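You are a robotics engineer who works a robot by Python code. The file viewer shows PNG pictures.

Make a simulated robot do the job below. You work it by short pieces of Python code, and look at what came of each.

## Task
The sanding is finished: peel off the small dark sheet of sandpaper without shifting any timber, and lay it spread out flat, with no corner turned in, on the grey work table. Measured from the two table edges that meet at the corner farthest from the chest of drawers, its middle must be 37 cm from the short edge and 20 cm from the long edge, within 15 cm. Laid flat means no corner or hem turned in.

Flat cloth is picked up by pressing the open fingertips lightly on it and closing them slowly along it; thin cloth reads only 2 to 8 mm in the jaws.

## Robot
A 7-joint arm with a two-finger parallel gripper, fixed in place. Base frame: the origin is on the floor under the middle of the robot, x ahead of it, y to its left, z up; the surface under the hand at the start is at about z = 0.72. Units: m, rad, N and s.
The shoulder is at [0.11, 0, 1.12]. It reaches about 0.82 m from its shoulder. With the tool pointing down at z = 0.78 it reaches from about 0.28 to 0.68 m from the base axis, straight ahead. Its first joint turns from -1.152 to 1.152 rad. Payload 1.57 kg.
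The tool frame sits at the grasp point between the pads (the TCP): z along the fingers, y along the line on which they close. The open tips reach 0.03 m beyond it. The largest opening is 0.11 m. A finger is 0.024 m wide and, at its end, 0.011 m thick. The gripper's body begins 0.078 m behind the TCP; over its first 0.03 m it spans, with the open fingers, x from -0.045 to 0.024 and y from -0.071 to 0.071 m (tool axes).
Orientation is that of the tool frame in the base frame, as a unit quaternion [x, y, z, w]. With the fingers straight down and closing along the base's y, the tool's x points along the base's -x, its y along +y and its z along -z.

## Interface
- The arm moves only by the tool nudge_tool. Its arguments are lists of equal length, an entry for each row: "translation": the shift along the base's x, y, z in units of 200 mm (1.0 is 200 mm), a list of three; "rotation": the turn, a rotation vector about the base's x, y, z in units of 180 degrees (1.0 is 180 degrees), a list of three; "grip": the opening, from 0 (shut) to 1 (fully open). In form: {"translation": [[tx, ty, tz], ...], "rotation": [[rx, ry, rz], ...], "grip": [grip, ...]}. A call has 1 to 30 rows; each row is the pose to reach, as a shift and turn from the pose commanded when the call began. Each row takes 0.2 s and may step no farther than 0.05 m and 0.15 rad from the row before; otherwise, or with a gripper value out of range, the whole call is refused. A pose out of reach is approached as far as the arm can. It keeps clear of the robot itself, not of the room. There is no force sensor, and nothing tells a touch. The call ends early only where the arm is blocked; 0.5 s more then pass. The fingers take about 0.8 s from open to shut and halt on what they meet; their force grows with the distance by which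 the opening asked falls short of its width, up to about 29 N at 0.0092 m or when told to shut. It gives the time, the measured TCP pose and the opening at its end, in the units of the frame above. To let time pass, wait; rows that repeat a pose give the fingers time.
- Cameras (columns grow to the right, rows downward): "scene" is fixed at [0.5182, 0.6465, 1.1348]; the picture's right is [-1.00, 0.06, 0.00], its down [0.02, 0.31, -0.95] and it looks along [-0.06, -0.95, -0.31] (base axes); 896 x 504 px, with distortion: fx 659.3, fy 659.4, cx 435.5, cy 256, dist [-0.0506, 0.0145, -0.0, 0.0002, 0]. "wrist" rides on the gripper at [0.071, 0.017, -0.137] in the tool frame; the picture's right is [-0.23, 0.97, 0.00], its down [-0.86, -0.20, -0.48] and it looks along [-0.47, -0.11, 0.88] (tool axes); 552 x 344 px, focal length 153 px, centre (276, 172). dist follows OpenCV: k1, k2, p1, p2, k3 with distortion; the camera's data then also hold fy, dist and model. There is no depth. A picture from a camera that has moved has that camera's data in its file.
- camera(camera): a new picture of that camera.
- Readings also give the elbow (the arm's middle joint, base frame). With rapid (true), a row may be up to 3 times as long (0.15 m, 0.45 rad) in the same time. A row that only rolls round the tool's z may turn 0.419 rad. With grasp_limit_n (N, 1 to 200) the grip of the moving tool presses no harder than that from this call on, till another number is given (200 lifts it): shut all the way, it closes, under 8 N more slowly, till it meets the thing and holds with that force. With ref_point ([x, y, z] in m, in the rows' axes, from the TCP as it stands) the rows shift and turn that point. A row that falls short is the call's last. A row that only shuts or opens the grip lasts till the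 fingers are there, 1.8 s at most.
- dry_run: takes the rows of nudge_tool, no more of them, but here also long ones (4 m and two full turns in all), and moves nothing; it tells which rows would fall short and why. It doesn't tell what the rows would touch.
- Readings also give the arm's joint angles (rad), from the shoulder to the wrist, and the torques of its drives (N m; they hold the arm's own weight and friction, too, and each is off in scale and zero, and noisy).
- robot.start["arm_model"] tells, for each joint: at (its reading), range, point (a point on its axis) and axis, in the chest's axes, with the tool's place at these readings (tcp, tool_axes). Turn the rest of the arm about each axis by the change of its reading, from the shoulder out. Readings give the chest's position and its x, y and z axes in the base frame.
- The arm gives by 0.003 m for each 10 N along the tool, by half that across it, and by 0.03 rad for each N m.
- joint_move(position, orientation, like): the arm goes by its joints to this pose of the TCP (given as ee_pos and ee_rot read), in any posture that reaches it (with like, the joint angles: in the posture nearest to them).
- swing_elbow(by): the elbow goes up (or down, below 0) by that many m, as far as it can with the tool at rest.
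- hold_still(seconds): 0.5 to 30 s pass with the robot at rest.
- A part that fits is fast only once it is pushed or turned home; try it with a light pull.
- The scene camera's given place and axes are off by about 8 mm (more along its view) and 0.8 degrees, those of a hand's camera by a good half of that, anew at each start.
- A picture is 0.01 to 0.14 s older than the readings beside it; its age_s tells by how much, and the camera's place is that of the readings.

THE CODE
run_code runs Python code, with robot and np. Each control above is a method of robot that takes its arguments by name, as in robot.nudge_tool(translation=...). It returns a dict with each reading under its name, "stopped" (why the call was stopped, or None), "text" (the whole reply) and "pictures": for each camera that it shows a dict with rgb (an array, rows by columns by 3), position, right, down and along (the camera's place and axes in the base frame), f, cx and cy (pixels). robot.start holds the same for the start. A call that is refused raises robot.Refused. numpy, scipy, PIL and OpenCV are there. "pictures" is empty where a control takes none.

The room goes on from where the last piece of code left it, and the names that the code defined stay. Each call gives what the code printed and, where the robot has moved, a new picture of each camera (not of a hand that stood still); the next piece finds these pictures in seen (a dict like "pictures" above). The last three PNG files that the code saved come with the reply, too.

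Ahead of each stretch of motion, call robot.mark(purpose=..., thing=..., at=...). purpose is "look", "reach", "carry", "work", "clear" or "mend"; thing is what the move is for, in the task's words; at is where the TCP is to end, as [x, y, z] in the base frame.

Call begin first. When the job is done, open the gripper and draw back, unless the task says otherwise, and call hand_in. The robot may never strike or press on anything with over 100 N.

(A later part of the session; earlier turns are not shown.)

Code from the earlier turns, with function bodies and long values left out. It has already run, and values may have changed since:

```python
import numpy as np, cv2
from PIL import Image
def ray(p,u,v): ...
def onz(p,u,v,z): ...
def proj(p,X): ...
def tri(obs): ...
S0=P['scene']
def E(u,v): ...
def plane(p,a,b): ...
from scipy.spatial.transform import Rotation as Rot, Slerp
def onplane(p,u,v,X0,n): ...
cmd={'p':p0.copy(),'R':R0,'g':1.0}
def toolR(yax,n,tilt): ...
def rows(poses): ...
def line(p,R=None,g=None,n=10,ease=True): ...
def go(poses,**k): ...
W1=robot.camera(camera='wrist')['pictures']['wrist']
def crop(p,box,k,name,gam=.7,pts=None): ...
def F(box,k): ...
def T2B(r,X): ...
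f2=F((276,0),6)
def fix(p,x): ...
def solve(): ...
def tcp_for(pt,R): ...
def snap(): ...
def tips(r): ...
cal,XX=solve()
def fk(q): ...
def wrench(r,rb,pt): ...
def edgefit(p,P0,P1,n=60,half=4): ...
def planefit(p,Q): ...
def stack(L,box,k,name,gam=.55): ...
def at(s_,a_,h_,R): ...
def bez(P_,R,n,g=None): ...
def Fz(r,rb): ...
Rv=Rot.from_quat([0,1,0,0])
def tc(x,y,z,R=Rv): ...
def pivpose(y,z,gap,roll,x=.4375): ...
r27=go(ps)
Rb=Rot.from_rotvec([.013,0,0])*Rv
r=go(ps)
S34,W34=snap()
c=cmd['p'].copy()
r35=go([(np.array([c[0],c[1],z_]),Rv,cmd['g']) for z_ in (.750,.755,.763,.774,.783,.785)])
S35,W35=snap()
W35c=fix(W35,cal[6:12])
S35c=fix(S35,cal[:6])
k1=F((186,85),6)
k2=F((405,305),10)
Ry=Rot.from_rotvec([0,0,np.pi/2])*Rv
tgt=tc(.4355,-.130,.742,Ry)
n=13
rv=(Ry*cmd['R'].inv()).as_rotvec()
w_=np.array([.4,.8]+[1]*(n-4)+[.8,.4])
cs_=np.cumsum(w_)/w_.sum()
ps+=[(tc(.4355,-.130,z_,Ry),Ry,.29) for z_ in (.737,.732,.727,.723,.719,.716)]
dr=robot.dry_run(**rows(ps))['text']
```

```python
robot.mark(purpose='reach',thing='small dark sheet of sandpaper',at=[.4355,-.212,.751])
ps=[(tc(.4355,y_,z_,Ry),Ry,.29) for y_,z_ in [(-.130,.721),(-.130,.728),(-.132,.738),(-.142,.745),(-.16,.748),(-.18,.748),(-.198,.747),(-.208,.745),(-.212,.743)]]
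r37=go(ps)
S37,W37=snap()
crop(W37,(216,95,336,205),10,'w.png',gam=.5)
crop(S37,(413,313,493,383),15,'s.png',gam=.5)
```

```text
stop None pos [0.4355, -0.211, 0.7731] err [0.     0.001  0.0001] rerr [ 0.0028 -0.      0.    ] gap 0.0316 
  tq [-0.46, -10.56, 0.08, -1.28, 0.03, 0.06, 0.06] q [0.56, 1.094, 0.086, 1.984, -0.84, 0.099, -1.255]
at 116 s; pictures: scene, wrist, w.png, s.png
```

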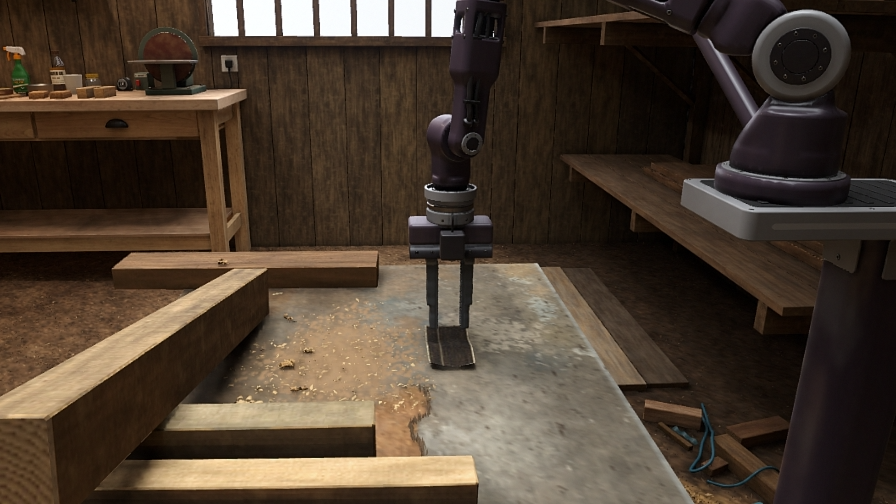

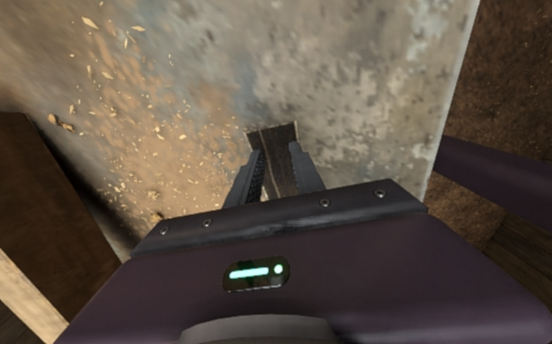

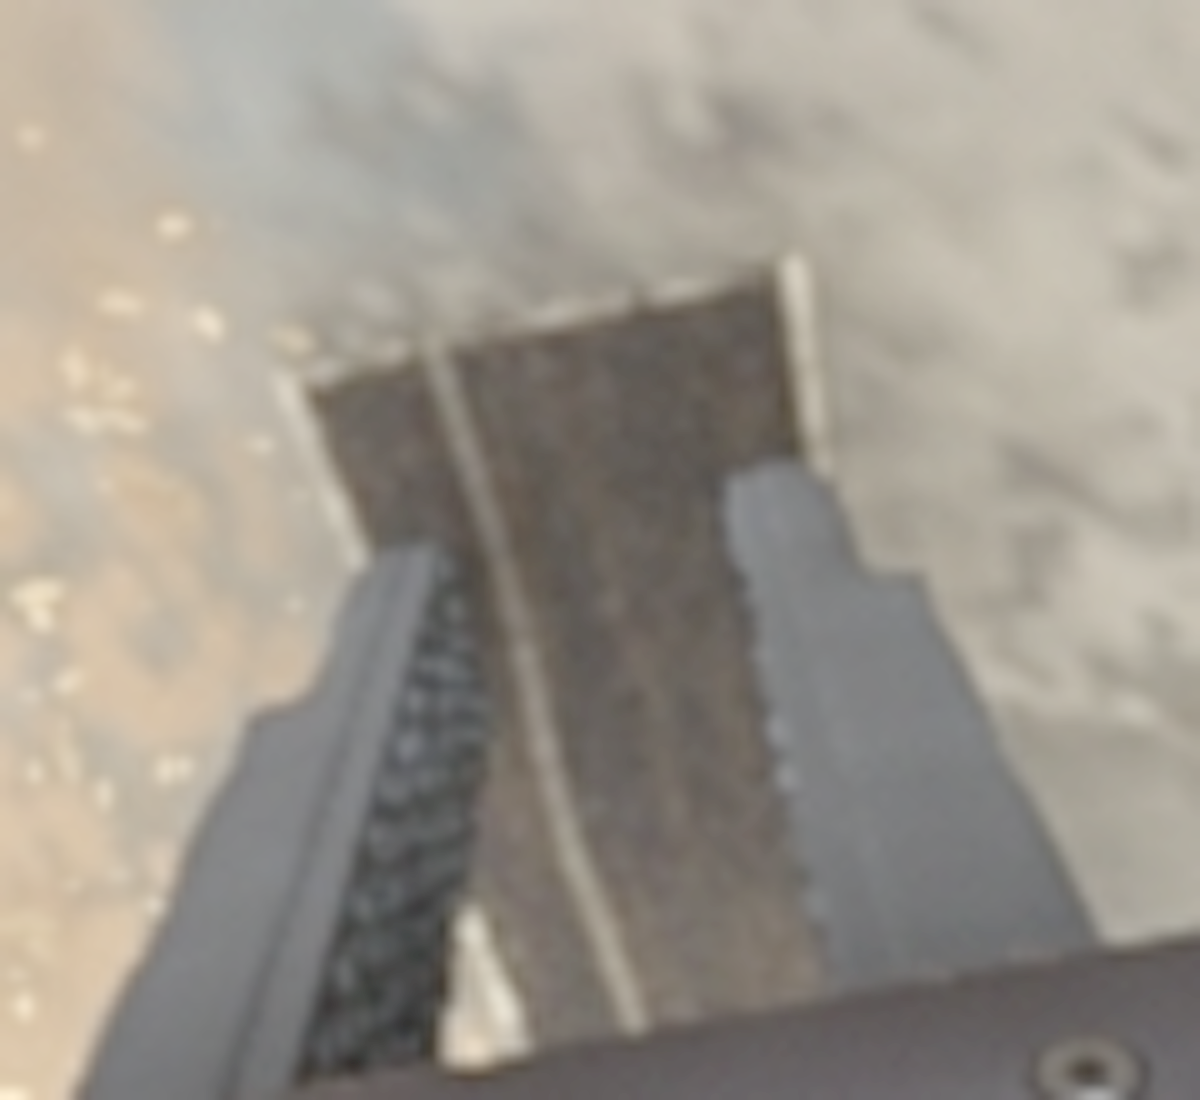

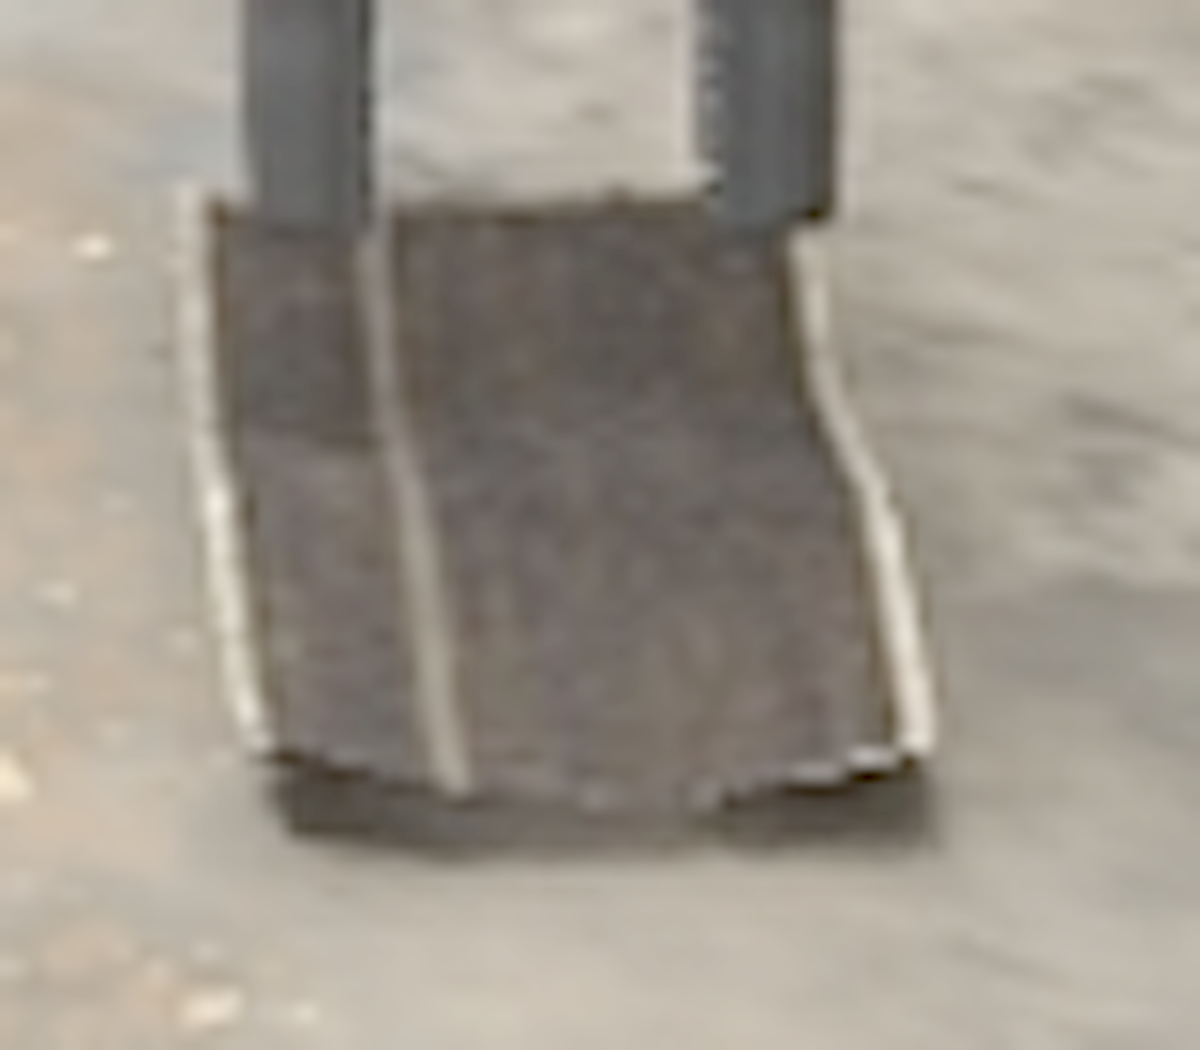

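```python
end=np.array([.42,-.15,.93])
robot.mark(purpose='clear',thing='small dark sheet of sandpaper',at=[float(v) for v in end])
r38=go(bez([cmd['p']+[0,0,.08],end],Ry,9,g=1.0))
S38,W38=snap()
crop(W38,(216,50,336,170),10,'w.png',gam=.6)
crop(S38,(413,313,493,383),15,'s.png',gam=.6)
df=np.abs(cv2.GaussianBlur(S38['rgb'],(0,0),1).astype(int)-cv2.GaussianBlur(S0['rgb'],(0,0),1).astype(int)).max(2)
Image.fromarray(np.clip(df*4,0,255).astype(np.uint8)).save('d.png')
```

```text
stop None pos [0.4216, -0.1505, 0.9292] err [ 0.0016 -0.0005 -0.0008] rerr [-0.     -0.0028  0.    ] gap 0.1101 
  tq [0.17, -7.79, 1.24, -2.34, -0.2, 0.16, 0.03] q [0.675, 0.625, 0.447, 2.21, -0.648, 0.435, -1.274]
at 118 s; pictures: scene, wrist, w.png, s.png, d.png
```

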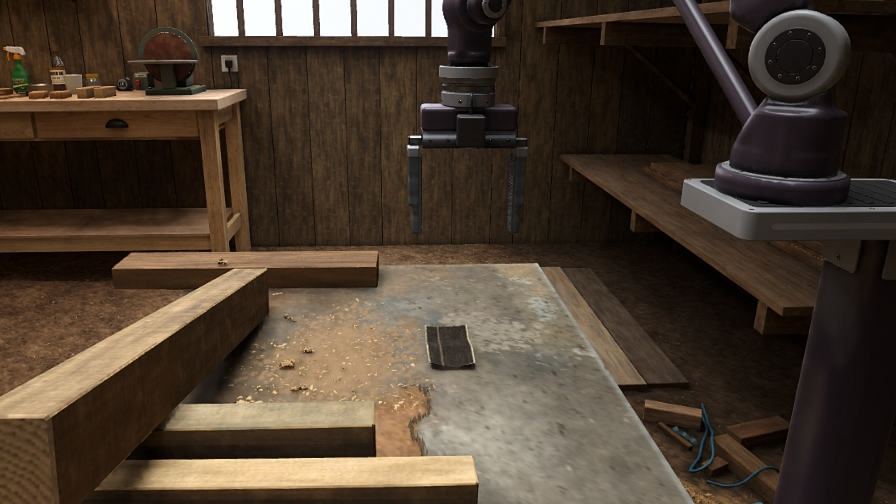

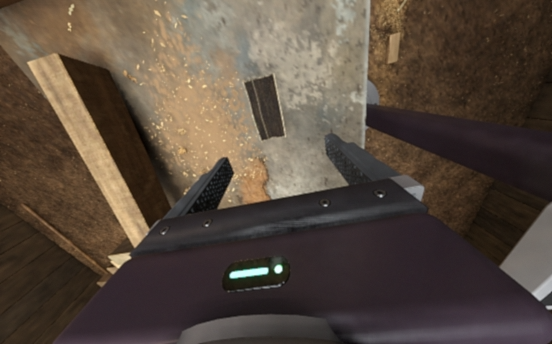

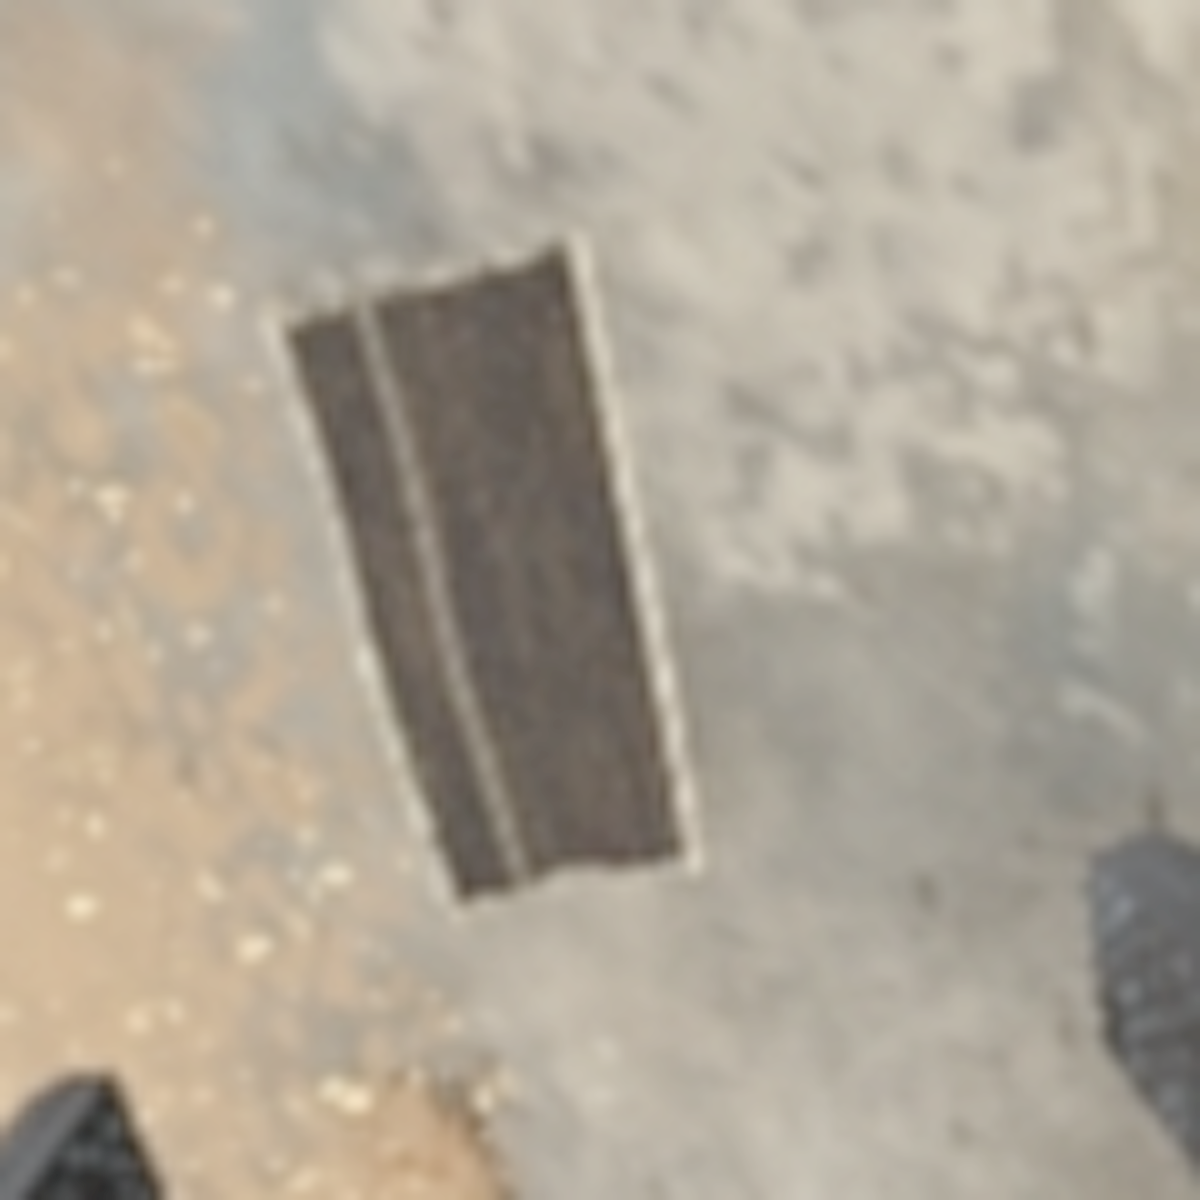

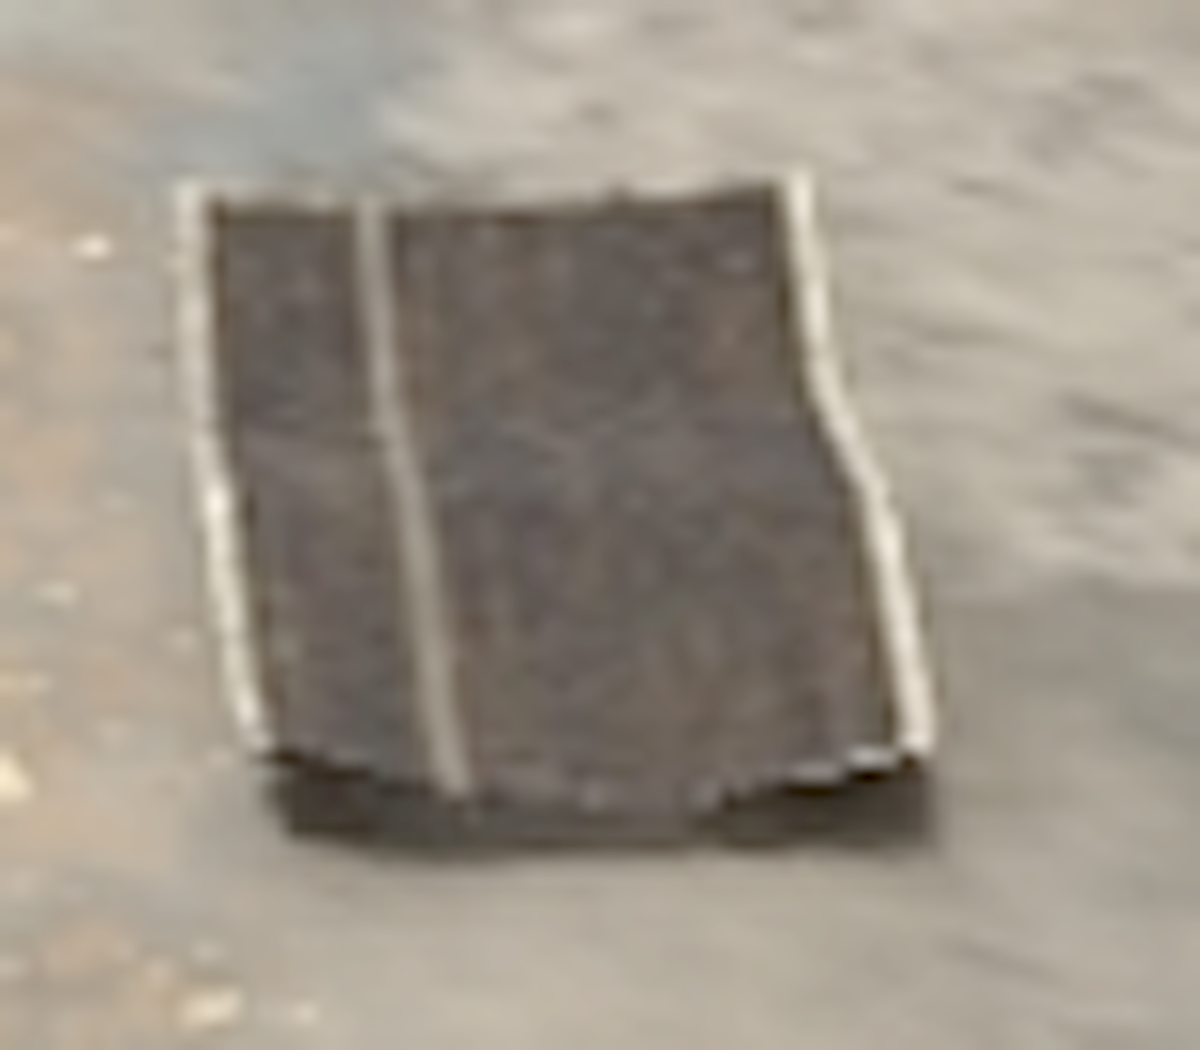

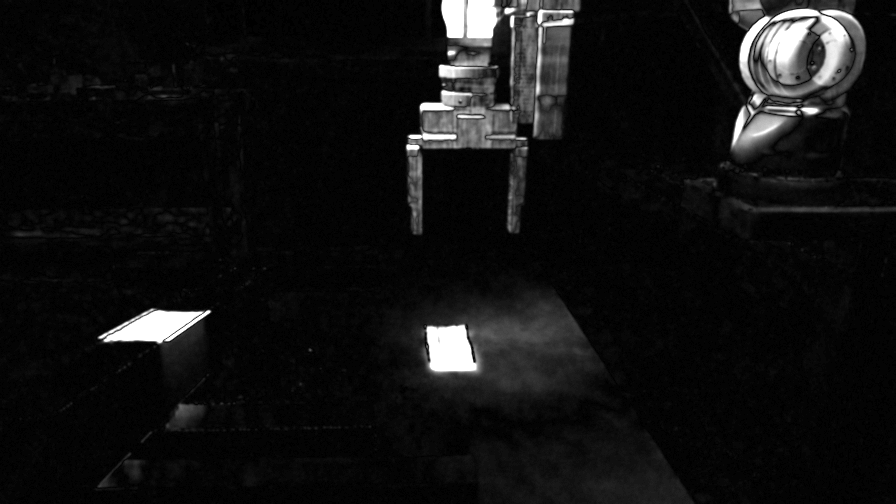

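```python
W38c=fix(W38,cal[6:12]);S38c=fix(S38,cal[:6]);m1=F((216,50),10);m2=F((413,313),15)
Q=np.array([tri([(S38c,*m2(*s_)),(W38c,*m1(*w_))])[0] for s_,w_ in [((178,183),(264,315)),((810,172),(585,228)),((936,752),(706,872)),((250,750),(452,916))]])
print(Q);mid=Q.mean(0);print('from long edge',mid[0]-XX['corner'][0],'from short edge',mid[1]-XX['corner'][1])
print('sides',[round(float(np.linalg.norm((Q[i]-Q[(i+1)%4])[:2])),4) for i in range(4)])
W1c=fix(W1,cal[6:12]);print('chest feet',onz(W1c,*f2(775,1015),0),onz(W1c,*f2(1210,505),0))
```

```text
[[ 0.467  -0.2441  0.73  ]
 [ 0.4051 -0.2435  0.7302]
 [ 0.4072 -0.1225  0.7283]
 [ 0.4656 -0.1257  0.7283]]
from long edge 0.20121839723863524 from short edge 0.360868137199226
sides [0.0619, 0.121, 0.0585, 0.1185]
chest feet [2.5146 1.7186 0.    ] [1.5147 2.0383 0.    ]
at 118 s; pictures: none, as the robot has not moved
```

Request:
hand_in()

```text
Handed in.
```

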